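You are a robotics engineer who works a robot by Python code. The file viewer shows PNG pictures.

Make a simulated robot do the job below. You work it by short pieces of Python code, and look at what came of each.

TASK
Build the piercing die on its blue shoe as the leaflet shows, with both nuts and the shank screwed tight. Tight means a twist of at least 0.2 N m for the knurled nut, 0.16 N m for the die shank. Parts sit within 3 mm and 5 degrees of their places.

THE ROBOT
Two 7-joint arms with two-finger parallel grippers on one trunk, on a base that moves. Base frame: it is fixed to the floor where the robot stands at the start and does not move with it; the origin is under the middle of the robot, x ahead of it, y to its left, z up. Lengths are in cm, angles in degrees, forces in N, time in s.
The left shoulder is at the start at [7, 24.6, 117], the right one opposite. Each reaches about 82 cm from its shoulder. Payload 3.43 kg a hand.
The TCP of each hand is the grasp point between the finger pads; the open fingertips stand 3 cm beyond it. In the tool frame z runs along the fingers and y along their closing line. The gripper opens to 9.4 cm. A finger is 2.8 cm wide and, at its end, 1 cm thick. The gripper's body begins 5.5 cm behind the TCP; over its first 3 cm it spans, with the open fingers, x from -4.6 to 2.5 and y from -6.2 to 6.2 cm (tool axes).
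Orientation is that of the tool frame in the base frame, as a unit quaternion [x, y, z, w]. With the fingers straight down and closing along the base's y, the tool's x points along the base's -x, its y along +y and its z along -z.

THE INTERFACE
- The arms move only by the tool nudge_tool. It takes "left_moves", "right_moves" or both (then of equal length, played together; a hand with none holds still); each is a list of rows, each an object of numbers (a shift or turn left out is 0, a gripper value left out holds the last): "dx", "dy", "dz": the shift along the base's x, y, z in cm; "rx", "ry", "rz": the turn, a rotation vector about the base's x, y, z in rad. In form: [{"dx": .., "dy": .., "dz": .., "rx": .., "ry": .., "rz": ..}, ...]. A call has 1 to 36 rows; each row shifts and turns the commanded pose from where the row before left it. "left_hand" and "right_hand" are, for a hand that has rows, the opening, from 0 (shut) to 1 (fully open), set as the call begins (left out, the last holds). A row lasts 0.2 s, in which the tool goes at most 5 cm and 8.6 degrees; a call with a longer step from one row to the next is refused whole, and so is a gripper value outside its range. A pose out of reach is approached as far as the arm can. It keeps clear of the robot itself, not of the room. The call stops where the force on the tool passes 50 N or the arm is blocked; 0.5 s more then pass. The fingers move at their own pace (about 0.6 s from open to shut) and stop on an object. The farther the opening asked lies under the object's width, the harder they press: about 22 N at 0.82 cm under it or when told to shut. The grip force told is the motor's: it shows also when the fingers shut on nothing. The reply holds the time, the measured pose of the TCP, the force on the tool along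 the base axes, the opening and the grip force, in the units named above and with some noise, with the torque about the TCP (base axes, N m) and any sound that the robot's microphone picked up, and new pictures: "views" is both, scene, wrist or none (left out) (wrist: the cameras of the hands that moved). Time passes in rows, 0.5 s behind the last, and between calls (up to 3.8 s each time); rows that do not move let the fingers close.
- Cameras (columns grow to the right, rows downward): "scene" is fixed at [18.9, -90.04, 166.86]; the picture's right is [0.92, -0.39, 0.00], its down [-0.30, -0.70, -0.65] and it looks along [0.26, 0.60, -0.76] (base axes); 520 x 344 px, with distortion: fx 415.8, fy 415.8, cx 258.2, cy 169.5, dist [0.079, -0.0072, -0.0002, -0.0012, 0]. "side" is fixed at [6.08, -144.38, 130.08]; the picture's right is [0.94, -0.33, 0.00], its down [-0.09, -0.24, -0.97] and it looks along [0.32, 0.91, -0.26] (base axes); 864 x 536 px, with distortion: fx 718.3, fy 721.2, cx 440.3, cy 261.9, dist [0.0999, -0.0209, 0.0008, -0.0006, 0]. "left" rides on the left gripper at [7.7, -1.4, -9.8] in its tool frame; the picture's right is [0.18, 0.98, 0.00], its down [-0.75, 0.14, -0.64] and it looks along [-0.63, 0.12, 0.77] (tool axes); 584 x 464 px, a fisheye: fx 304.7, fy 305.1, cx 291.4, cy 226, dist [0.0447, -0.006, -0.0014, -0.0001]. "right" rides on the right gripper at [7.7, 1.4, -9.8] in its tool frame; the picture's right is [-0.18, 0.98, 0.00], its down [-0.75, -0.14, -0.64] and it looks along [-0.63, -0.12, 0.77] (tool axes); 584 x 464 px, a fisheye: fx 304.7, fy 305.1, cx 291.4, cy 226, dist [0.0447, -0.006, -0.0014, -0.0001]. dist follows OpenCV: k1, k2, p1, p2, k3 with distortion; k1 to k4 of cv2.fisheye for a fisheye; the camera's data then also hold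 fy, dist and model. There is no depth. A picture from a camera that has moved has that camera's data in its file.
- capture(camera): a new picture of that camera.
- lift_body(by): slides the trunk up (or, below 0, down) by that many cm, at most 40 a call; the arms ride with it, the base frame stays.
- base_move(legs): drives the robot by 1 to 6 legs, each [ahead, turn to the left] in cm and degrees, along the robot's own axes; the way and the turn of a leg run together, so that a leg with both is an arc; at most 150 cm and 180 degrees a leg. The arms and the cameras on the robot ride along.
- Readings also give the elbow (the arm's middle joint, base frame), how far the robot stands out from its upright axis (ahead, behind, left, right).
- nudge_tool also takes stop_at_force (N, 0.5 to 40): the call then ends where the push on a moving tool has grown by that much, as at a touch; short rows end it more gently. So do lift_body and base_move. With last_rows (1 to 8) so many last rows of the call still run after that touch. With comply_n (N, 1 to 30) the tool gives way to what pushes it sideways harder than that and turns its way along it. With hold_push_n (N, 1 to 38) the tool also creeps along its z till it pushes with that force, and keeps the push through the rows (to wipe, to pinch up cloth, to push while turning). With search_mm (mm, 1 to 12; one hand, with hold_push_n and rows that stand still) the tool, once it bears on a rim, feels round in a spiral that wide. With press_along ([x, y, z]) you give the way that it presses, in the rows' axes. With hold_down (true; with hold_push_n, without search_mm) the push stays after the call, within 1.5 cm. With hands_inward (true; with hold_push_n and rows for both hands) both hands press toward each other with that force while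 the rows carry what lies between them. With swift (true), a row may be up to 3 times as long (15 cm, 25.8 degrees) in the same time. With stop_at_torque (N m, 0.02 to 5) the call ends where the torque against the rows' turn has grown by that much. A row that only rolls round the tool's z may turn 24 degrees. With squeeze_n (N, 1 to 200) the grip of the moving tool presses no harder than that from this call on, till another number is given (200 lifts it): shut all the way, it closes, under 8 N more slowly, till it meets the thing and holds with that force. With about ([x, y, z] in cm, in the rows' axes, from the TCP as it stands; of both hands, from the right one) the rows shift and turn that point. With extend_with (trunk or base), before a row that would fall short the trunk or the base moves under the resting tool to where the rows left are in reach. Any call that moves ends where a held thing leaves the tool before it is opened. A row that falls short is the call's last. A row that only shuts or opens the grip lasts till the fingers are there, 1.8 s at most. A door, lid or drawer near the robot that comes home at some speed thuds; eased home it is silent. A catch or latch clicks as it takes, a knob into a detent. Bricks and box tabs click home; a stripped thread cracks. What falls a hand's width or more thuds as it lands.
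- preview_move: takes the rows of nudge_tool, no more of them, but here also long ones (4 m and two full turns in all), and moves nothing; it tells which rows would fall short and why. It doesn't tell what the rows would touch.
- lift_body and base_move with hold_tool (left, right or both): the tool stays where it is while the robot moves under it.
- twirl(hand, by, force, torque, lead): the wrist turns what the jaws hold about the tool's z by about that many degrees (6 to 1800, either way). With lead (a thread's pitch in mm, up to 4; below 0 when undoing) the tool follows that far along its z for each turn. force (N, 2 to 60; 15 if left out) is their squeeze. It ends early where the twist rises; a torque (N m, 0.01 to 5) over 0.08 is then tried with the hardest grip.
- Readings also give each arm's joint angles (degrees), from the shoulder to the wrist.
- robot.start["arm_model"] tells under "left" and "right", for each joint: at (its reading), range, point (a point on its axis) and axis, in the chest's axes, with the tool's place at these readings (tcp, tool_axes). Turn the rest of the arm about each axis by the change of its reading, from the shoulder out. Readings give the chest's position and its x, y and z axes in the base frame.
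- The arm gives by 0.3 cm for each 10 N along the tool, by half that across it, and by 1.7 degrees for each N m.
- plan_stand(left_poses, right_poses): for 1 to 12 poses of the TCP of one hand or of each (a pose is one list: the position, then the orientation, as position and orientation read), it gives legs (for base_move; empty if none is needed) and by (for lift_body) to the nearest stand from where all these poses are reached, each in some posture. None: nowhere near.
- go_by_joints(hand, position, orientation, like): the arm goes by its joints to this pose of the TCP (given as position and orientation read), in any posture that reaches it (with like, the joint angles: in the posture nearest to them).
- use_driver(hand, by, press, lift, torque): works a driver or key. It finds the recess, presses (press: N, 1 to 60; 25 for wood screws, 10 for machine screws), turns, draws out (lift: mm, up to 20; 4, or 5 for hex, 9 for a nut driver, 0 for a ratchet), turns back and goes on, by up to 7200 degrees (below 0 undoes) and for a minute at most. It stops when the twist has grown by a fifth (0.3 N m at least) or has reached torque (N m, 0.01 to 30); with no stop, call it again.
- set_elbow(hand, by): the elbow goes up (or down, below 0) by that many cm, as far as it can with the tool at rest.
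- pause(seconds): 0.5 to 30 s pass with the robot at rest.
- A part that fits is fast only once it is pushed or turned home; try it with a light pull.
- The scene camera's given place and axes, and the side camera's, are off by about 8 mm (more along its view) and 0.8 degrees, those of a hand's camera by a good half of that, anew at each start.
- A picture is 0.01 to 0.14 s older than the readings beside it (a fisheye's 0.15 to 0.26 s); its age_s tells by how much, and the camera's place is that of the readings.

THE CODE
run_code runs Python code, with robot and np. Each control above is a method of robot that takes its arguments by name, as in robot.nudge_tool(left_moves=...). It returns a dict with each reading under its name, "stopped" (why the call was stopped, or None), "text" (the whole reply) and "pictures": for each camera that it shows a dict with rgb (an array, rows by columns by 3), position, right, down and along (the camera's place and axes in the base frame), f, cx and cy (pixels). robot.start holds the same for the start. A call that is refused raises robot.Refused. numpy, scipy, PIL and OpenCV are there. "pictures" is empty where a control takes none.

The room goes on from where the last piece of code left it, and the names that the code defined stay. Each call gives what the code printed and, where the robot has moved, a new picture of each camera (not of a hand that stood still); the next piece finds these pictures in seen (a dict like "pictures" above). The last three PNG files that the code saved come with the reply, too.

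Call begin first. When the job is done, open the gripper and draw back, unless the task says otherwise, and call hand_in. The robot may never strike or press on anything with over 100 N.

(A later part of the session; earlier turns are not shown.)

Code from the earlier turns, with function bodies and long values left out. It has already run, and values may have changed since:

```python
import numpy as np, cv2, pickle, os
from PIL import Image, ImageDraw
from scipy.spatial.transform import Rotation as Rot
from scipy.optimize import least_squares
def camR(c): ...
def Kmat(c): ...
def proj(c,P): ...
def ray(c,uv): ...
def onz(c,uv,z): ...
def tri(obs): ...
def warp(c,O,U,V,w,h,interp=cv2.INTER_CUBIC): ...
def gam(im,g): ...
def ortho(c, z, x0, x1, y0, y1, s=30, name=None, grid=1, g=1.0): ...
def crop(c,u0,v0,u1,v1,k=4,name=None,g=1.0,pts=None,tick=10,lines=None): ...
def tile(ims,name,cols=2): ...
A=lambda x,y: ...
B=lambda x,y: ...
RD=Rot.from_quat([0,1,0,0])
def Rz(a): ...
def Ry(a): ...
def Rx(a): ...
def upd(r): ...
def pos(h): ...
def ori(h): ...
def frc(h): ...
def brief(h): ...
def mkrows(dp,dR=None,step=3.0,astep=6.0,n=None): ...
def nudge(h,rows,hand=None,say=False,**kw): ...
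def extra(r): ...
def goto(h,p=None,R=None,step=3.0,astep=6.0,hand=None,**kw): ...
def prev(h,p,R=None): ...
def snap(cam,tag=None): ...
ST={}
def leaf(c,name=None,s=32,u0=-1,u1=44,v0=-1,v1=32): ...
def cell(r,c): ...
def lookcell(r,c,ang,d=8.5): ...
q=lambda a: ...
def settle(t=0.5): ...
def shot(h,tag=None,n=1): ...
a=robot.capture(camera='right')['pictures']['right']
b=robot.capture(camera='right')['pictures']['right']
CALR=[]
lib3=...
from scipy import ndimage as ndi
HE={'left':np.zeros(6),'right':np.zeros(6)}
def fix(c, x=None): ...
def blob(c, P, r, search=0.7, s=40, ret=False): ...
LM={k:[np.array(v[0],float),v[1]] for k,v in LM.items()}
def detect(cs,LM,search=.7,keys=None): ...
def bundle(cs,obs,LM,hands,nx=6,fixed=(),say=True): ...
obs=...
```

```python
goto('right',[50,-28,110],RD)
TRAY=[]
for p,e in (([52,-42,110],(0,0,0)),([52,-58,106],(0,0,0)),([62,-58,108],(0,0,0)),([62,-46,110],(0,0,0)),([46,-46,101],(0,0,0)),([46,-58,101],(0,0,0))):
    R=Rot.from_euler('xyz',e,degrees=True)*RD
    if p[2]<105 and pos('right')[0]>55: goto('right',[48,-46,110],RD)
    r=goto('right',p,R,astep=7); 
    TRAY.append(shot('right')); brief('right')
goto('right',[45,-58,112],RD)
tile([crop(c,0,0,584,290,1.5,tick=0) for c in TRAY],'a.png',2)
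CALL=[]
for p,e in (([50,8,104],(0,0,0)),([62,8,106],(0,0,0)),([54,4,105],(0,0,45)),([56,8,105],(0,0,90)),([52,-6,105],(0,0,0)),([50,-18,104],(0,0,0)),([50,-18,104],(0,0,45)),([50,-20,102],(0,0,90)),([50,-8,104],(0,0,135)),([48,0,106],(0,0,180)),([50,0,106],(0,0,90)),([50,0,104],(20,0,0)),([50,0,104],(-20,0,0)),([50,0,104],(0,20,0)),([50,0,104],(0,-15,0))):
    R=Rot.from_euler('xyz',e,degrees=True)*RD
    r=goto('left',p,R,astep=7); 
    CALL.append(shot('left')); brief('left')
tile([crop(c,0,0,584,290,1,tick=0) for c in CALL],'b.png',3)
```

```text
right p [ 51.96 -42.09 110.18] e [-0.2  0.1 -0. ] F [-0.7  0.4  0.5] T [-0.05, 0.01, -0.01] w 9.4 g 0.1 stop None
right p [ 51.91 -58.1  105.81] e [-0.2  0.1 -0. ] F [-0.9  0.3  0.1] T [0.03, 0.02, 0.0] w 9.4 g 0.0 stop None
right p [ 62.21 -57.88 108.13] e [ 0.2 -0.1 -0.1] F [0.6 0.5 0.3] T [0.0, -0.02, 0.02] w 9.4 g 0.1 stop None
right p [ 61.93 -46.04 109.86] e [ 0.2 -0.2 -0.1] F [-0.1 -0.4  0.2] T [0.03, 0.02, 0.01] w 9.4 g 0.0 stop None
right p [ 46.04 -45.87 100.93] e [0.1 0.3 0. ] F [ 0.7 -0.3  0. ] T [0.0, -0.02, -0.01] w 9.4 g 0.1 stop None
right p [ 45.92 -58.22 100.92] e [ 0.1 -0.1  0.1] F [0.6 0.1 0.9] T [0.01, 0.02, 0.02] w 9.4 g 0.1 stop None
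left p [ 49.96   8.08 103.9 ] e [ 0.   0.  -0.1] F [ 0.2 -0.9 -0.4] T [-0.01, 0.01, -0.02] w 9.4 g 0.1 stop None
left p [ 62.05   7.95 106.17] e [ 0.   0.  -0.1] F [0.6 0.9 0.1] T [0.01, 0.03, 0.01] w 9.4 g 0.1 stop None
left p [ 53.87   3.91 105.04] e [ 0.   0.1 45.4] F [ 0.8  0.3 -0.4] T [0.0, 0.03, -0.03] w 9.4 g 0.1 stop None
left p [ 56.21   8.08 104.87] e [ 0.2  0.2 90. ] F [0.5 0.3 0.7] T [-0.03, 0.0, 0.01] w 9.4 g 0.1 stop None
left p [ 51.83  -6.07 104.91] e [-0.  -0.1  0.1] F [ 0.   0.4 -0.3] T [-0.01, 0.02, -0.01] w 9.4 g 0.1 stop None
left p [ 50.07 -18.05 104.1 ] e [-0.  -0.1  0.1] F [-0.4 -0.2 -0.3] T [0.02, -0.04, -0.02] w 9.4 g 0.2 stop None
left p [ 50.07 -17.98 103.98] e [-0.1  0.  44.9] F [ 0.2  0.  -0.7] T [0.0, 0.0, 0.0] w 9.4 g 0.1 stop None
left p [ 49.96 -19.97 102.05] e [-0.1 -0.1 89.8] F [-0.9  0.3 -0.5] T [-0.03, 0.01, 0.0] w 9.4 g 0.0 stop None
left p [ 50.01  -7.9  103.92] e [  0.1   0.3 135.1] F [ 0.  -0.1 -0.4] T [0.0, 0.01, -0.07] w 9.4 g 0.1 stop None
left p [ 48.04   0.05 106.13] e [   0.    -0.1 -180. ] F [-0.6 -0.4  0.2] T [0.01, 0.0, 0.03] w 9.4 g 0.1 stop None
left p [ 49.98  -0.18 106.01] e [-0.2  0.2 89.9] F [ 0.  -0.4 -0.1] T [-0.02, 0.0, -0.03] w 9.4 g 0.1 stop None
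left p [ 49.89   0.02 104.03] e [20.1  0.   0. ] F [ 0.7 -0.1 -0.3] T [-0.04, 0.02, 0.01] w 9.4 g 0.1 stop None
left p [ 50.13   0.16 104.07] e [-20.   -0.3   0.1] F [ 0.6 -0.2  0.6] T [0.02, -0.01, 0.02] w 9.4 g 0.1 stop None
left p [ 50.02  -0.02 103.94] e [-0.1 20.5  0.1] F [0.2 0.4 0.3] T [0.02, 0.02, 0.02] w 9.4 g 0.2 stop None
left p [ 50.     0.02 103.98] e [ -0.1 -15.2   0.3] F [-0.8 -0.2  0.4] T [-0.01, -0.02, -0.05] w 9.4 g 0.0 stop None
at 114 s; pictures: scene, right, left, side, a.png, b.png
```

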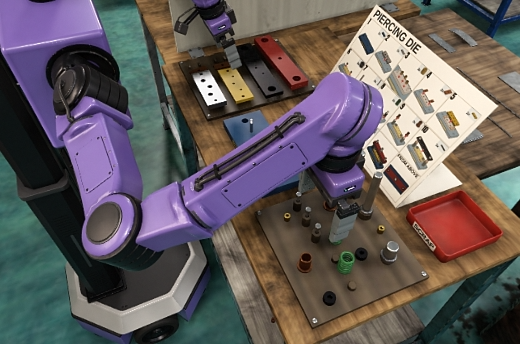

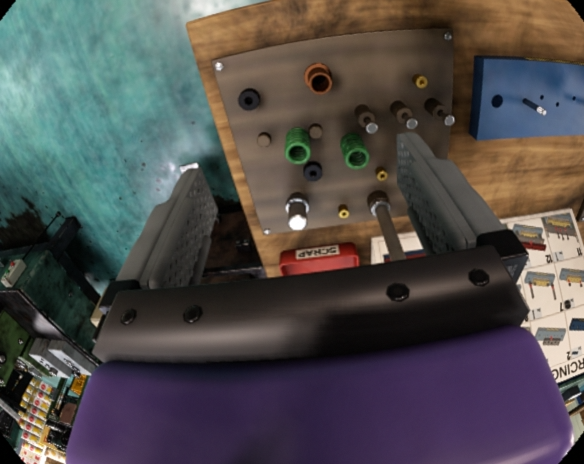

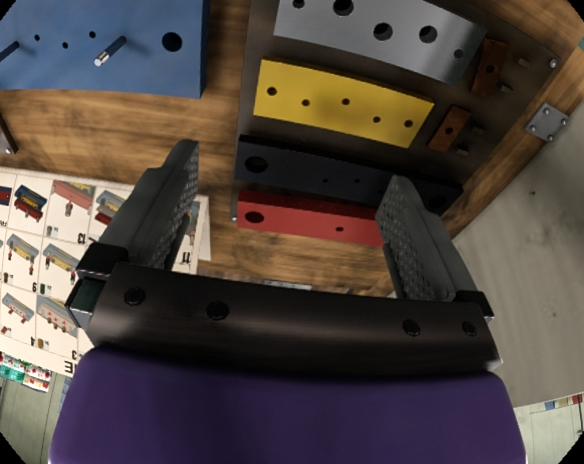

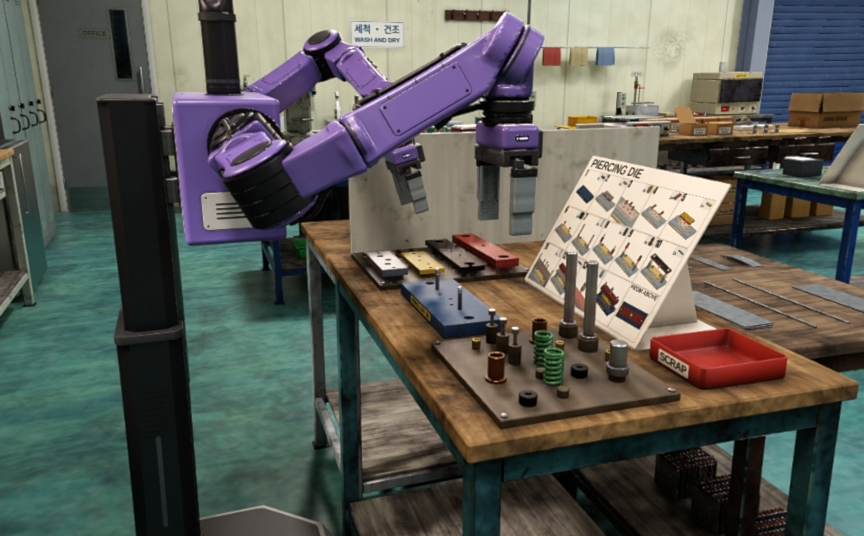

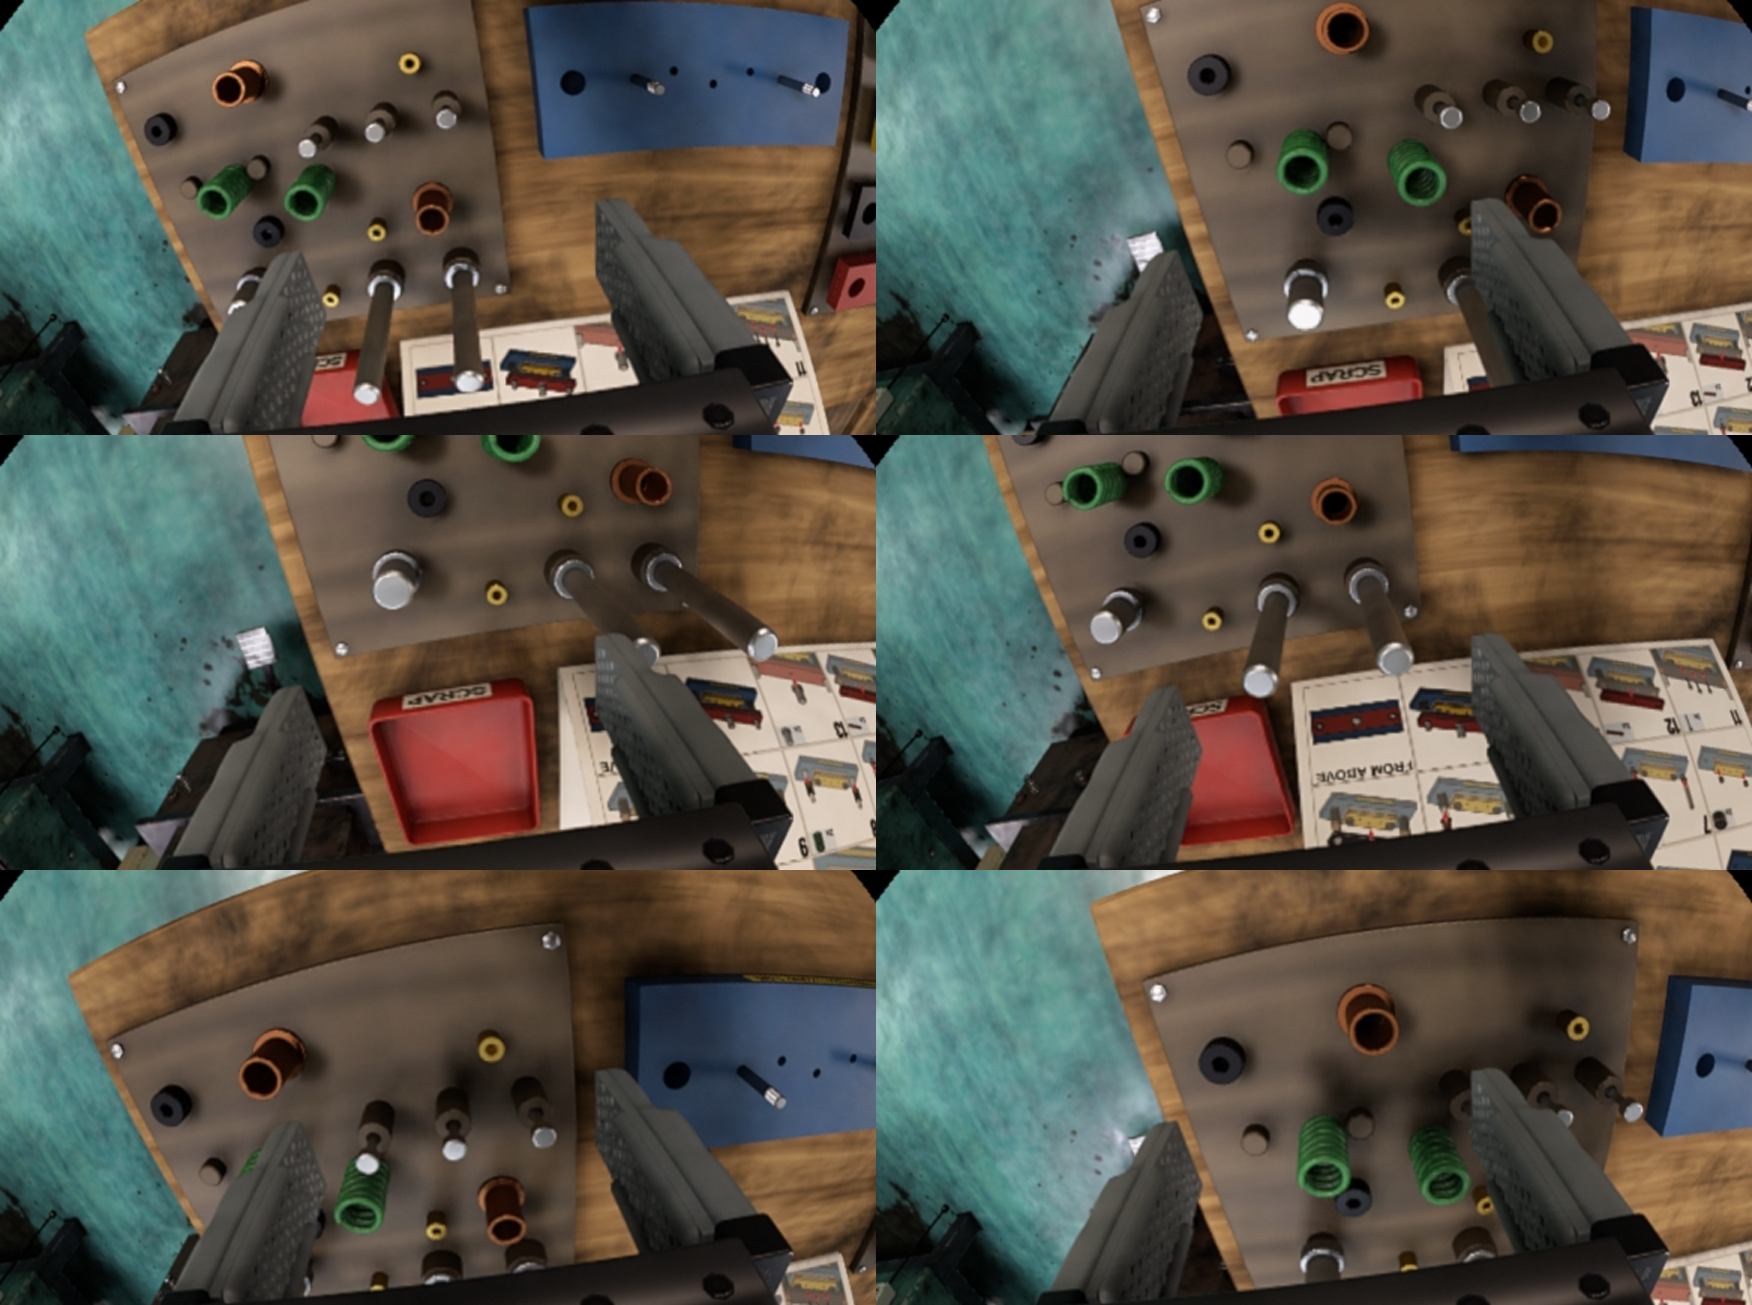

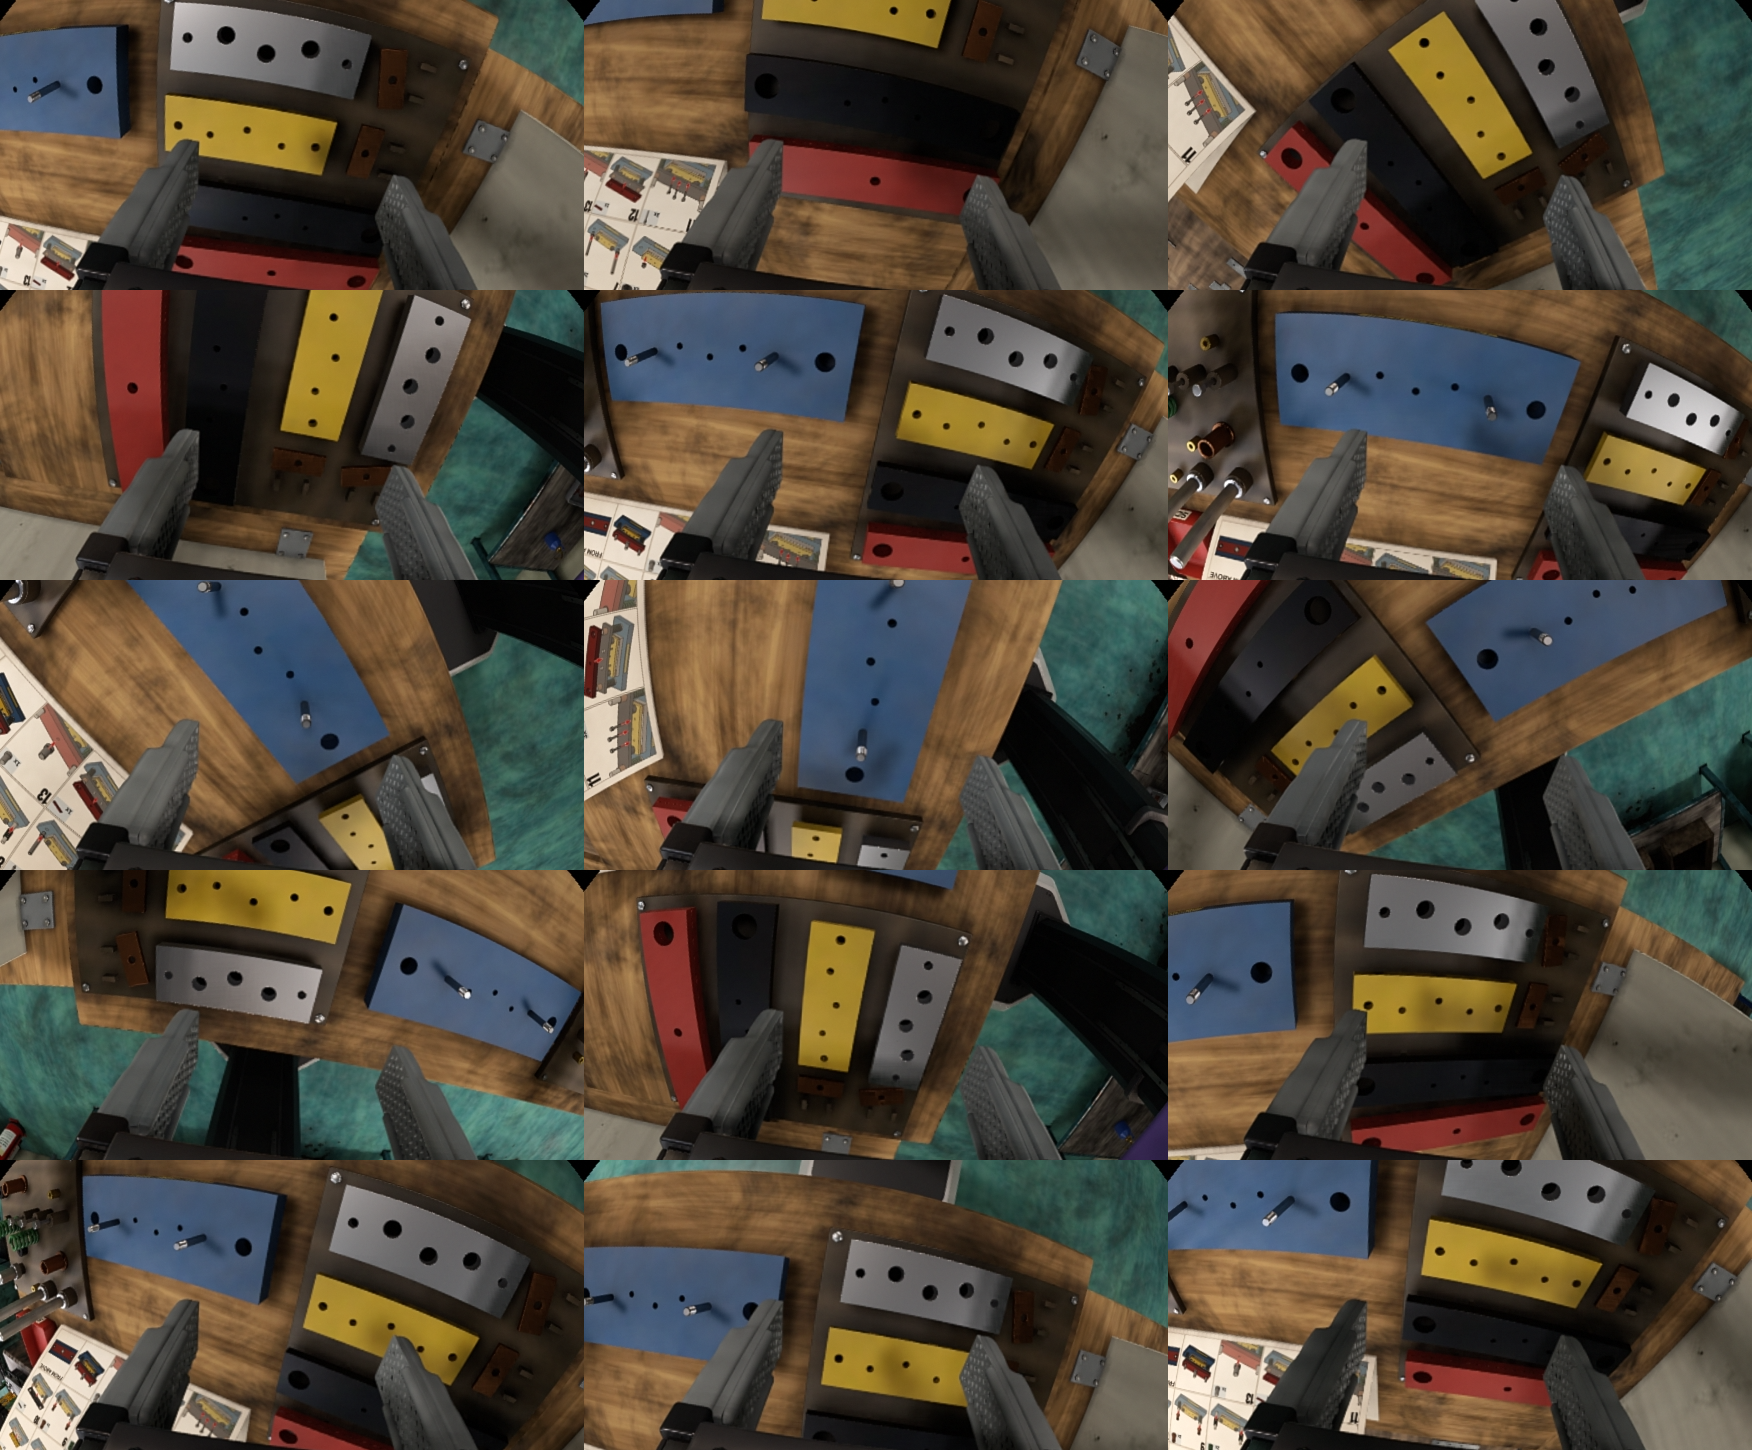

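```python
goto('left',[50,4,106],RD)
LM['w4']=[np.array([45.4,11.8,88.5]),.39]
LM['r0']=[np.array([70.7,-0.9,89]),1.2]; LM['r1']=[np.array([70.6,10.2,89]),.5]; LM['r2']=[np.array([70.5,21.3,89]),1.2]
LM['k0']=[np.array([62.3,-2,88.2]),1.2]
for it in range(3):
    obsL=detect(CALL,LM,.9 if it==0 else .5)
    he,L=bundle(CALL,obsL,LM,['left'],say=it==2)
    HE.update(he)
    if it>0:
        for k in L:
            if k[0]!='s': LM[k][0]=L[k]
AM=robot.start['arm_model']
def fkall(h,qd):
    m=AM[h]; Rm=np.eye(3); t=np.zeros(3); pts=[]; axs=[]
    for i in range(7):
        a=np.array(m['axis'][i]); a/=np.linalg.norm(a); p=np.array(m['point'][i])
        pts.append(Rm@p+t); axs.append(Rm@a)
        Ri=Rot.from_rotvec(a*np.radians(qd[i]-m['at'][i])).as_matrix()
        t=Rm@(p-Ri@p)+t; Rm=Rm@Ri
    return Rm@np.array(m['tcp'])+t, Rm@np.array(m['tool_axes']).T, np.array(pts), np.array(axs)
for c in CALR+CALL:
    p,Rm,_,_=fkall(c['cam'],c['joints']); print(c['cam'],c['joints'],c['tcp']-p, np.degrees((Rot.from_quat(c['q'])*Rot.from_matrix(Rm).inv()).as_rotvec()))
```

```text
rms 0.7380604789281806 n 161
left [-0.187  0.118 -0.159] [-0.057  0.24  -0.114] [] sd [0.05  0.079 0.043] [0.161 0.09  0.059] []
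  view 0 13 [ 0.245 -0.463] [0.109 0.143]
  view 1 2 [-0.219  0.278] [0.009 0.047]
  view 2 9 [0.216 0.535] [0.107 0.155]
  view 3 9 [-0.222 -2.381] [0.203 0.155]
  view 4 13 [1.372 0.692] [0.296 0.262]
  view 5 13 [0.008 0.154] [0.23  0.127]
  view 6 10 [ 1.094 -1.188] [0.097 0.114]
  view 7 7 [-0.133 -0.125] [0.209 0.332]
  view 8 12 [0.043 0.115] [0.491 0.089]
  view 9 13 [-0.183  0.51 ] [0.289 0.234]
  view 10 10 [-0.558 -0.82 ] [0.207 0.285]
  view 11 11 [-0.23  -0.259] [0.234 0.21 ]
  view 12 15 [-0.15  -0.403] [0.137 0.151]
  view 13 12 [-1.071  0.387] [0.295 0.132]
  view 14 12 [0.171 0.946] [0.219 0.175]
   k0 [62.391 -2.461 88.646] 5 r 1.209
   s1 [ 49.844 -18.664  87.745] 10 r 0.331
   s2 [ 50.801 -21.996  87.734] 10 r 0.325
   s3 [ 49.774 -25.299  87.717] 9 r 0.326
   sL [ 50.415 -11.034  87.743] 10 r 0.902
   w0 [45.503 -1.415 89.052] 11 r 0.398
   w1 [45.032  1.625 89.077] 11 r 0.7
   w2 [46.047  4.922 89.053] 12 r 0.7
   w3 [45.086  8.236 89.031] 10 r 0.703
   w4 [45.63  11.28  89.097] 7 r 0.387
   y0 [53.523 -2.108 88.439] 13 r 0.396
   y1 [54.051  0.94  88.448] 14 r 0.321
   y2 [53.087  4.255 88.455] 12 r 0.322
   y3 [54.12   7.557 88.451] 14 r 0.32
   y4 [53.663 10.603 88.456] 13 r 0.402
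right [146.4, 59.4, 46.0, 122.9, -33.7, -99.9, 81.9] [  9.006   0.024 117.092] [ 0.037 -0.004 -0.045]
right [133.3, 56.7, 54.2, 123.8, -41.3, -95.9, 42.1] [  9.067  -0.037 117.064] [ 0.084 -0.052  0.057]
right [126.8, 58.7, 61.5, 114.7, -38.9, -104.2, -1.6] [  9.098  -0.074 117.024] [-0.018 -0.091 -0.013]
right [147.8, 43.6, 39.1, 118.7, -32.7, -83.8, 120.2] [  9.117  -0.015 117.169] [ 0.112  0.057 -0.088]
right [155.1, 35.4, 29.7, 118.7, -27.2, -74.9, 156.1] [  8.972   0.094 117.038] [ 0.011 -0.018  0.085]
right [131.2, 39.7, 50.4, 122.0, -45.6, -78.6, 88.9] [  9.156   0.039 116.955] [-0.053 -0.047 -0.055]
right [139.1, 63.6, 40.2, 125.7, -49.0, -90.2, 77.8] [  9.035   0.138 117.078] [ 0.08   0.16  -0.161]
right [132.5, 45.1, 44.4, 110.5, -20.3, -99.9, 76.4] [  9.109   0.052 117.166] [ 0.064 -0.086 -0.02 ]
right [143.0, 61.4, 42.0, 138.7, -71.1, -78.8, 94.0] [  9.011  -0.001 117.075] [-0.021  0.023  0.025]
right [139.6, 68.1, 45.1, 124.7, -37.9, -80.4, 67.6] [  9.064   0.011 117.062] [0.067 0.101 0.077]
right [143.6, 34.4, 41.7, 121.9, -37.8, -95.8, 92.5] [  9.145  -0.05  117.037] [ 0.13  -0.106 -0.055]
left [125.4, 33.5, 65.3, 115.9, 88.9, 89.6, -133.7] [  9.076   0.062 116.4  ] [-0.022 -0.051 -0.199]
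left [121.0, 22.5, 63.2, 86.2, 90.9, 95.5, -154.6] [  9.049   0.042 116.533] [-0.03   0.027 -0.195]
left [122.5, 23.7, 67.1, 102.4, 90.6, 91.5, -92.3] [  8.95   -0.071 116.585] [-0.098  0.044 -0.161]
left [123.1, 28.9, 64.3, 101.7, 89.7, 92.3, -54.5] [  9.049   0.013 116.433] [-0.047 -0.017  0.118]
left [119.0, 7.2, 72.7, 91.7, 91.4, 92.5, -130.8] [  8.89   -0.01  116.399] [0.05  0.007 0.157]
left [115.3, -15.8, 75.0, 68.6, 92.0, 95.9, -130.7] [  9.036  -0.031 116.469] [0.019 0.008 0.176]
left [115.4, -15.7, 74.5, 69.1, 92.7, 95.0, -85.4] [  9.111  -0.009 116.654] [0.014 0.019 0.135]
left [114.1, -20.7, 72.1, 63.6, 94.5, 93.6, -41.0] [  9.001  -0.07  116.493] [-0.013 -0.008 -0.07 ]
left [120.8, 3.8, 71.2, 92.8, 95.1, 88.2, 8.7] [  9.002   0.029 116.375] [-0.074  0.116  0.003]
left [126.9, 19.2, 69.7, 108.8, 95.8, 88.6, 52.8] [  9.04    0.008 116.509] [-0.079  0.06  -0.039]
left [124.0, 19.0, 70.7, 105.2, 92.8, 90.8, -40.0] [  9.045  -0.14  116.499] [-0.048  0.014  0.059]
left [127.5, 3.2, 63.5, 95.9, 90.0, 105.3, -136.4] [  8.949  -0.119 116.378] [-0.039  0.104 -0.003]
left [113.7, 33.7, 75.6, 114.7, 92.0, 72.8, -124.6] [  9.118   0.085 116.412] [-0.039 -0.054  0.056]
left [115.3, 15.8, 70.0, 91.9, 101.4, 103.1, -145.8] [  9.095  -0.011 116.362] [-0.014  0.062 -0.027]
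left [125.9, 19.5, 69.3, 115.6, 78.9, 82.8, -113.2] [  9.105   0.018 116.373] [ 0.033 -0.041 -0.068]
at 115 s; pictures: scene, left, side
```

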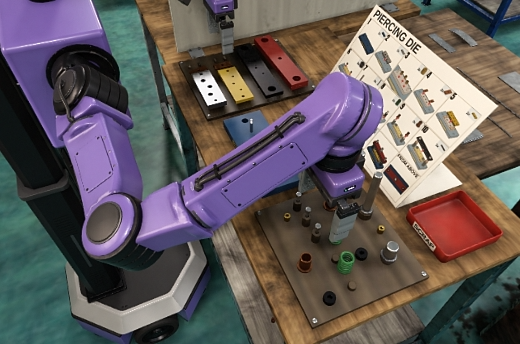

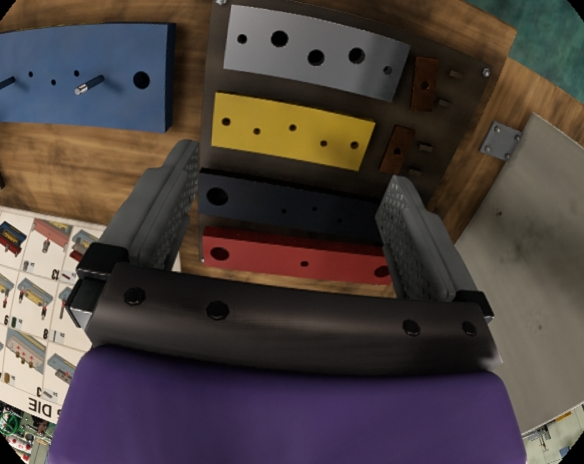

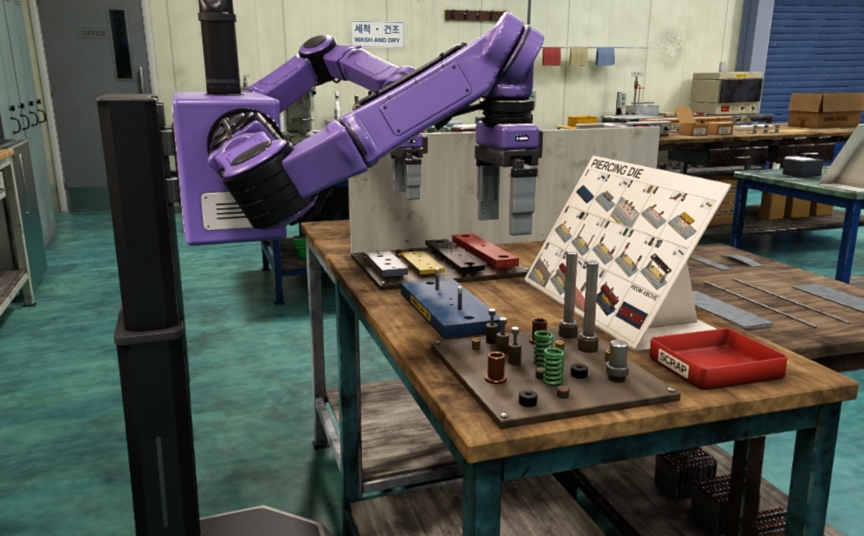

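```python
def mountof(cs):
    ps=[];Rs=[]
    for c in cs:
        R=Rot.from_quat(c['q']); ps.append(R.inv().apply(c['position']-c['tcp'])); Rs.append((R.inv()*Rot.from_matrix(camR(c))).as_quat())
    return np.mean(ps,0),Rot.from_quat(Rs).mean(),np.std(ps,0)
MOUNT={'right':mountof(CALR+TRAY),'left':mountof(CALL)}
print(MOUNT)
def withpose(c,p,R):
    mp,mR,_=MOUNT[c['cam']]; d=dict(c); d['position']=p+R.apply(mp); M=(R*mR).as_matrix(); d['right'],d['down'],d['along']=M[:,0],M[:,1],M[:,2]; return d
tR=(([50,-24,108],(0,0,0)),([50,-21,104],(0,0,45)),([54,-24,106],(0,0,85)),([52,-20,106],(0,0,-45)),([52,-20,106],(0,0,-90)),([50,-14,100],(0,0,0)),([50,-26,100],(0,0,0)),([50,-21,102],(0,20,0)),([50,-21,102],(0,-20,0)),([50,-21,104],(20,0,0)),([50,-21,104],(-20,0,0)))
tL=(([50,8,104],(0,0,0)),([62,8,106],(0,0,0)),([54,4,105],(0,0,45)),([56,8,105],(0,0,90)),([52,-6,105],(0,0,0)),([50,-18,104],(0,0,0)),([50,-18,104],(0,0,45)),([50,-20,102],(0,0,90)),([50,-8,104],(0,0,135)),([48,0,106],(0,0,180)),([50,0,106],(0,0,90)),([50,0,104],(20,0,0)),([50,0,104],(-20,0,0)),([50,0,104],(0,20,0)),([50,0,104],(0,-15,0)))
RES={}
for h,cs,ob,tt,off in (('right',CALR,obs,tR,[9.06,0.02,117.07]),('left',CALL,obsL,tL,[9.04,0,116.46])):
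    cf=[];cc=[]
    for k,c in enumerate(cs):
        p,Rm,_,_=fkall(h,c['joints']); cf.append(withpose(c,p+off,Rot.from_matrix(Rm)))
        if k==0: cp,cR=c['tcp'].copy(),Rot.from_quat(c['q'])
        else:
            cp=cp+np.array(tt[k][0])-cs[k-1]['tcp']; cR=Rot.from_euler('xyz',tt[k][1],degrees=True)*RD*Rot.from_quat(cs[k-1]['q']).inv()*cR
        cc.append(withpose(c,cp,cR))
        print(h,k,'meas-cmd',c['tcp']-cp,np.degrees((Rot.from_quat(c['q'])*cR.inv()).as_rotvec()),'fk-cmd',p+off-cp,np.degrees((Rot.from_matrix(Rm)*cR.inv()).as_rotvec()))
    RES[h]=(cf,cc)
    for nm,cz in (('fk',cf),('cmd',cc)):
        print('=====',h,nm); bundle(cz,ob,LM,[h])
```

```text
-0.753, -0.632],
                            [ 0.983,  0.141,  0.119],
                            [-0.   , -0.643,  0.766]])), array([0.096, 0.16 , 0.099]))}
right 0 meas-cmd [0. 0. 0.] [0. 0. 0.] fk-cmd [ 0.054 -0.004 -0.022] [-0.037  0.004  0.045]
right 1 meas-cmd [ 0.16 -0.03  0.16] [-0.212 -0.088  0.028] fk-cmd [0.153 0.027 0.166] [-0.295 -0.035 -0.028]
right 2 meas-cmd [ 0.19 -0.02  0.03] [-0.099 -0.041 -0.   ] fk-cmd [0.152 0.074 0.076] [-0.081  0.05   0.013]
right 3 meas-cmd [0.19 0.02 0.16] [-0.03   0.252 -0.178] fk-cmd [0.133 0.055 0.061] [-0.142  0.195 -0.091]
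right 4 meas-cmd [0.1 0.1 0.1] [-0.005  0.199 -0.179] fk-cmd [0.188 0.026 0.132] [-0.017  0.217 -0.263]
right 5 meas-cmd [ 0.2   0.19 -0.09] [-0.429 -0.12  -0.178] fk-cmd [0.104 0.171 0.025] [-0.375 -0.073 -0.123]
right 6 meas-cmd [ 0.04  0.3  -0.04] [-0.201  0.225 -0.291] fk-cmd [ 0.065  0.182 -0.048] [-0.28   0.064 -0.131]
right 7 meas-cmd [0.07 0.06 0.02] [-0.061 -0.079 -0.248] fk-cmd [ 0.021  0.028 -0.076] [-0.126  0.007 -0.227]
right 8 meas-cmd [0.02 0.1  0.04] [ 0.13  -0.003 -0.342] fk-cmd [0.069 0.121 0.035] [ 0.152 -0.026 -0.367]
right 9 meas-cmd [0.03 0.06 0.15] [0.154 0.044 0.106] fk-cmd [0.026 0.069 0.158] [ 0.087 -0.058  0.029]
right 10 meas-cmd [ 0.11  0.01 -0.07] [-0.24  -0.258  0.001] fk-cmd [ 0.025  0.08  -0.037] [-0.37  -0.152  0.056]
===== right fk
rms 0.3605277473259718 n 92
right [-0.495  0.495  0.05 ] [ 0.191 -0.045  0.086] [] sd [0.032 0.035 0.031] [0.063 0.062 0.052] []
  view 0 14 [-0.016  0.509] [0.092 0.074]
  view 1 8 [ 0.45  -0.675] [0.377 0.179]
  view 2 6 [-0.058  0.102] [0.099 0.079]
  view 3 4 [ 0.161 -0.137] [0.11  0.011]
  view 4 4 [-0.197 -0.137] [0.067 0.168]
  view 5 14 [-0.102  0.121] [0.057 0.134]
  view 6 6 [-0.361 -0.271] [0.064 0.058]
  view 7 9 [0.771 0.075] [0.088 0.192]
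  view 8 8 [-0.101 -0.097] [0.084 0.063]
  view 9 14 [-0.003 -0.273] [0.091 0.089]
  view 10 5 [-0.207  0.808] [0.08 0.15]
   s1 [ 49.912 -18.595  87.589] 11 r 0.329
   s2 [ 50.889 -21.929  87.575] 11 r 0.328
   s3 [ 49.87  -25.245  87.566] 11 r 0.331
   sL [ 50.459 -10.923  87.608] 8 r 0.895
   sR [ 50.337 -32.92   87.522] 9 r 0.889
   w0 [45.525 -1.292 88.916] 6 r 0.386
   w1 [45.051  1.824 88.875] 5 r 0.71
   w2 [46.078  5.248 88.778] 4 r 0.708
   w3 [45.09   8.462 88.95 ] 4 r 0.695
   y0 [53.581 -1.95  88.324] 7 r 0.401
   y1 [54.118  1.13  88.303] 5 r 0.321
   y2 [53.154  4.493 88.3  ] 5 r 0.316
   y3 [54.165  7.798 88.348] 3 r 0.313
   y4 [53.71  10.922 88.317] 3 r 0.387
===== right cmd
rms 0.554233154051482 n 92
right [-0.261  0.45   0.19 ] [ 0.325 -0.539  0.011] [] sd [0.059 0.061 0.05 ] [0.111 0.112 0.088] []
  view 0 14 [-0.126 -0.021] [0.157 0.294]
  view 1 8 [-0.555 -0.214] [0.21  0.226]
  view 2 6 [-0.099  0.418] [0.134 0.135]
  view 3 4 [-0.128  0.215] [0.089 0.017]
  view 4 4 [0.04  0.569] [0.136 0.062]
  view 5 14 [-0.13   0.187] [0.217 0.421]
  view 6 6 [-0.106 -1.347] [0.362 0.162]
  view 7 9 [0.143 0.719] [0.204 0.611]
  view 8 8 [ 0.604 -0.822] [0.227 0.757]
  view 9 14 [ 0.596 -0.283] [0.417 0.303]
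  view 10 5 [-0.296  0.166] [0.058 0.131]
   s1 [ 49.824 -18.634  87.415] 11 r 0.329
   s2 [ 50.79  -21.967  87.399] 11 r 0.328
   s3 [ 49.764 -25.281  87.393] 11 r 0.331
   sL [ 50.406 -10.982  87.409] 8 r 0.895
   sR [ 50.196 -32.952  87.357] 9 r 0.889
   w0 [45.483 -1.225 88.544] 6 r 0.386
   w1 [45.012  1.852 88.577] 5 r 0.71
   w2 [46.124  5.681 88.032] 4 r 0.708
   w3 [45.147  9.051 88.139] 4 r 0.695
   y0 [53.57  -1.97  87.997] 7 r 0.401
   y1 [54.187  1.228 87.815] 5 r 0.321
   y2 [53.254  4.682 87.731] 5 r 0.316
   y3 [54.596  8.672 87.118] 3 r 0.313
   y4 [54.233 12.173 86.848] 3 r 0.387
left 0 meas-cmd [0. 0. 0.] [0. 0. 0.] fk-cmd [-0.036 -0.062  0.06 ] [0.022 0.051 0.199]
left 1 meas-cmd [ 0.05 -0.05  0.17] [ 0.     0.    -0.115] fk-cmd [ 0.041 -0.092  0.097] [ 0.03  -0.027  0.081]
left 2 meas-cmd [-0.08 -0.14  0.21] [-0.044  0.106  0.275] fk-cmd [ 0.01  -0.069  0.085] [0.054 0.062 0.436]
left 3 meas-cmd [ 0.13 -0.06  0.08] [-0.267  0.206  0.275] fk-cmd [ 0.121 -0.073  0.107] [-0.22   0.224  0.157]
left 4 meas-cmd [-0.04 -0.13 -0.01] [0.205 0.154 0.39 ] fk-cmd [ 0.11  -0.12   0.051] [0.155 0.147 0.233]
left 5 meas-cmd [ 0.03 -0.18  0.09] [0.206 0.039 0.504] fk-cmd [ 0.034 -0.149  0.081] [0.187 0.031 0.328]
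left 6 meas-cmd [ 0.1  -0.16  0.07] [0.013 0.13  0.426] fk-cmd [ 0.029 -0.151 -0.124] [-0.001  0.111  0.291]
left 7 meas-cmd [ 0.06 -0.13  0.12] [-0.001  0.02   0.183] fk-cmd [ 0.099 -0.06   0.087] [0.012 0.027 0.253]
left 8 meas-cmd [ 0.07 -0.03  0.04] [-0.314 -0.11   0.261] fk-cmd [ 0.108 -0.059  0.125] [-0.241 -0.227  0.258]
left 9 meas-cmd [0.11 0.02 0.17] [-0.143 -0.186  0.261] fk-cmd [0.11  0.012 0.121] [-0.064 -0.246  0.3  ]
left 10 meas-cmd [ 0.09 -0.16  0.18] [-0.348 -0.018  0.179] fk-cmd [ 0.085 -0.02   0.141] [-0.3   -0.032  0.12 ]
left 11 meas-cmd [-0.02 -0.14  0.21] [0.13  0.265 0.289] fk-cmd [ 0.071 -0.021  0.292] [0.169 0.161 0.292]
left 12 meas-cmd [0.11 0.02 0.28] [0.094 0.05  0.11 ] fk-cmd [ 0.032 -0.065  0.328] [0.132 0.104 0.054]
left 13 meas-cmd [0.13 0.   0.22] [0.037 0.517 0.212] fk-cmd [0.075 0.011 0.318] [0.051 0.455 0.24 ]
left 14 meas-cmd [0.13 0.02 0.2 ] [-0.238  0.343  0.407] fk-cmd [0.065 0.002 0.287] [-0.271  0.384  0.475]
===== left fk
rms 0.3129731630420891 n 161
left [-0.184 -0.051 -0.193] [-0.427  0.338 -0.156] [] sd [0.019 0.028 0.016] [0.055 0.033 0.023] []
  view 0 13 [-0.262  0.587] [0.266 0.119]
  view 1 2 [0.017 0.202] [0.102 0.017]
  view 2 9 [ 0.038 -0.365] [0.192 0.11 ]
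  view 3 9 [-0.317  0.017] [0.08 0.05]
  view 4 13 [0.409 0.2  ] [0.128 0.112]
  view 5 13 [-0.162 -0.11 ] [0.105 0.177]
  view 6 10 [-0.009  0.61 ] [0.444 0.146]
  view 7 7 [ 0.312 -0.164] [0.065 0.109]
  view 8 12 [-0.102 -0.095] [0.081 0.07 ]
  view 9 13 [0.006 0.204] [0.18  0.121]
  view 10 10 [ 0.026 -0.106] [0.129 0.124]
  view 11 11 [ 0.053 -0.36 ] [0.077 0.093]
  view 12 15 [0.209 0.176] [0.23  0.281]
  view 13 12 [-0.158 -0.508] [0.205 0.103]
  view 14 12 [-0.038 -0.134] [0.147 0.102]
   k0 [62.495 -2.35  88.522] 5 r 1.209
   s1 [ 49.928 -18.615  87.572] 10 r 0.331
   s2 [ 50.903 -21.949  87.569] 10 r 0.325
   s3 [ 49.88  -25.256  87.596] 9 r 0.326
   sL [ 50.488 -10.949  87.55 ] 10 r 0.902
   w0 [45.551 -1.288 88.843] 11 r 0.398
   w1 [45.066  1.79  88.827] 11 r 0.7
   w2 [46.089  5.124 88.83 ] 12 r 0.7
   w3 [45.107  8.464 88.834] 10 r 0.703
   w4 [45.623 11.554 88.796] 7 r 0.387
   y0 [53.636 -1.956 88.242] 13 r 0.396
   y1 [54.167  1.118 88.247] 14 r 0.321
   y2 [53.204  4.468 88.218] 12 r 0.322
   y3 [54.228  7.789 88.251] 14 r 0.32
   y4 [53.752 10.863 88.252] 13 r 0.402
===== left cmd
rms 0.47335822991398596 n 161
left [-0.171 -0.024 -0.059] [-0.012  0.453 -0.359] [] sd [0.031 0.05  0.026] [0.097 0.055 0.036] []
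  view 0 13 [-0.426 -0.313] [0.261 0.221]
  view 1 2 [-0.797  0.676] [0.046 0.064]
  view 2 9 [ 0.35  -0.547] [0.165 0.14 ]
  view 3 9 [ 0.074 -0.089] [0.113 0.109]
  view 4 13 [-0.044  0.579] [0.638 0.23 ]
  view 5 13 [-0.334 -0.105] [0.289 0.155]
  view 6 10 [ 0.176 -0.5  ] [0.288 0.094]
  view 7 7 [0.111 0.678] [0.076 0.12 ]
  view 8 12 [-0.094 -0.354] [0.145 0.164]
  view 9 13 [-0.159  0.143] [0.112 0.112]
  view 10 10 [-0.141 -0.001] [0.128 0.172]
  view 11 11 [0.452 0.118] [0.246 0.254]
  view 12 15 [0.35  1.099] [0.135 0.464]
  view 13 12 [ 0.141 -0.261] [0.217 0.255]
  view 14 12 [-0.215 -0.049] [0.498 0.495]
   k0 [62.371 -2.301 88.256] 5 r 1.209
   s1 [ 49.829 -18.537  87.314] 10 r 0.331
   s2 [ 50.803 -21.879  87.288] 10 r 0.325
   s3 [ 49.773 -25.204  87.264] 9 r 0.326
   sL [ 50.389 -10.885  87.304] 10 r 0.902
   w0 [45.471 -1.261 88.581] 11 r 0.398
   w1 [44.99   1.808 88.6  ] 11 r 0.7
   w2 [46.016  5.133 88.602] 12 r 0.7
   w3 [45.043  8.468 88.583] 10 r 0.703
   w4 [45.556 11.55  88.51 ] 7 r 0.387
   y0 [53.535 -1.925 87.983] 13 r 0.396
   y1 [54.075  1.147 87.965] 14 r 0.321
   y2 [53.11   4.485 87.961] 12 r 0.322
   y3 [54.132  7.808 87.981] 14 r 0.32
   y4 [53.659 10.884 87.979] 13 r 0.402
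at 115 s; pictures: none, as the robot has not moved
```

```python
print(MOUNT['right'][0],MOUNT['right'][2],MOUNT['left'][0],MOUNT['left'][2])
for c in CALL[:8]:
    R=Rot.from_quat(c['q']); print(R.inv().apply(c['position']-c['tcp']), np.degrees((MOUNT['left'][1].inv()*R.inv()*Rot.from_matrix(camR(c))).as_rotvec()))
import io,contextlib
def rmsof(cz,ob,h):
    f=io.StringIO()
    with contextlib.redirect_stdout(f): bundle(cz,ob,LM,[h])
    return f.getvalue().split('\n')[:2]
for h,cs,ob,off in (('right',CALR,obs,[9.06,0.02,117.07]),('left',CALL,obsL,[9.04,0,116.46])):
    for w in (0,.2,.4,.6,1):
        cz=[]
        for c in cs:
            p,Rm,_,_=fkall(h,c['joints']); Rf=Rot.from_matrix(Rm); Rq=Rot.from_quat(c['q'])
            cz.append(withpose(c,(1-w)*(p+off)+w*c['tcp'],Rot.from_rotvec(w*(Rq*Rf.inv()).as_rotvec())*Rf))
        print(h,w,rmsof(cz,ob,h))
for i in range(6):
    r=settle(); print(r['left_joint angles'],r['right_joint angles'],r['left_position'],r['chest position'],r['chest axes'][2])
```

```text
[ 7.738  1.463 -9.792] [0.08  0.092 0.114] [ 7.729 -1.484 -9.81 ] [0.096 0.16  0.099]
[ 7.697 -1.715 -9.9  ] [-0.007  0.049 -0.191]
[ 7.777 -1.676 -9.77 ] [ 0.108  0.032 -0.186]
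[ 7.849 -1.594 -9.637] [-0.113  0.135 -0.047]
[ 7.728 -1.262 -9.912] [-0.036 -0.127  0.194]
[ 7.594 -1.645 -9.815] [ 0.067 -0.058  0.116]
[ 7.763 -1.534 -9.876] [0.045 0.001 0.113]
[ 7.763 -1.464 -9.931] [-0.09  -0.048  0.102]
[ 7.691 -1.337 -9.839] [-0.057  0.02  -0.053]
right 0 ['rms 0.36052774516765623 n 92', 'right [-0.495  0.495  0.05 ] [ 0.191 -0.045  0.086] [] sd [0.032 0.035 0.031] [0.063 0.062 0.052] []']
right 0.2 ['rms 0.34336668176856827 n 92', 'right [-0.457  0.458  0.05 ] [ 0.118 -0.122  0.112] [] sd [0.031 0.032 0.032] [0.058 0.06  0.048] []']
right 0.4 ['rms 0.3593836458884869 n 92', 'right [-0.41   0.417  0.044] [ 0.038 -0.206  0.124] [] sd [0.034 0.033 0.035] [0.06  0.063 0.048] []']
right 0.6 ['rms 0.40591499423791916 n 92', 'right [-0.359  0.373  0.037] [-0.045 -0.294  0.129] [] sd [0.039 0.038 0.042] [0.068 0.073 0.054] []']
right 1 ['rms 0.5542528018543496 n 92', 'right [-0.252  0.281  0.032] [-0.223 -0.481  0.151] [] sd [0.056 0.055 0.064] [0.096 0.106 0.076] []']
left 0 ['rms 0.31297316600664915 n 161', 'left [-0.184 -0.051 -0.193] [-0.427  0.338 -0.156] [] sd [0.019 0.028 0.016] [0.055 0.033 0.023] []']
left 0.2 ['rms 0.2857933239237076 n 161', 'left [-0.172 -0.059 -0.161] [-0.394  0.318 -0.18 ] [] sd [0.018 0.024 0.014] [0.047 0.031 0.02 ] []']
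left 0.4 ['rms 0.3213567081544376 n 161', 'left [-0.16  -0.066 -0.122] [-0.35   0.298 -0.208] [] sd [0.02  0.027 0.017] [0.053 0.035 0.023] []']
left 0.6 ['rms 0.4037421024583433 n 161', 'left [-0.144 -0.066 -0.079] [-0.288  0.273 -0.235] [] sd [0.026 0.036 0.022] [0.07  0.046 0.029] []']
left 1 ['rms 0.6304490759959356 n 161', 'left [-0.105 -0.047  0.   ] [-0.141  0.202 -0.274] [] sd [0.043 0.066 0.04 ] [0.129 0.076 0.05 ] []']
[125.1, 26.5, 69.4, 110.4, 91.3, 91.9, -132.7] [128.7, 97.2, 79.5, 95.2, -17.5, -165.0, 72.9] [49.89, 3.98, 105.92] [8.92, -0.05, 116.41] [0.0001, -0.0002, 1.0]
[125.1, 26.5, 69.4, 110.4, 91.3, 91.9, -132.6] [128.7, 97.2, 79.5, 95.2, -17.5, -165.0, 72.9] [49.89, 3.97, 105.92] [8.92, -0.05, 116.41] [0.0001, -0.0002, 1.0]
[125.1, 26.5, 69.4, 110.4, 91.3, 91.9, -132.6] [128.7, 97.2, 79.5, 95.2, -17.5, -165.0, 72.9] [49.89, 3.97, 105.93] [8.92, -0.05, 116.4] [0.0001, -0.0002, 1.0]
[125.1, 26.5, 69.4, 110.4, 91.3, 91.9, -132.6] [128.7, 97.2, 79.5, 95.2, -17.5, -165.0, 72.9] [49.89, 3.97, 105.93] [8.92, -0.05, 116.4] [0.0001, -0.0002, 1.0]
[125.1, 26.5, 69.4, 110.4, 91.3, 91.9, -132.6] [128.7, 97.2, 79.5, 95.2, -17.5, -165.0, 72.9] [49.89, 3.97, 105.93] [8.92, -0.05, 116.4] [0.0001, -0.0002, 1.0]
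[125.1, 26.5, 69.4, 110.4, 91.3, 91.9, -132.6] [128.7, 97.2, 79.5, 95.2, -17.5, -165.0, 72.9] [49.89, 3.97, 105.93] [8.92, -0.05, 116.4] [0.0001, -0.0002, 1.0]
at 118 s; pictures: scene, side
```

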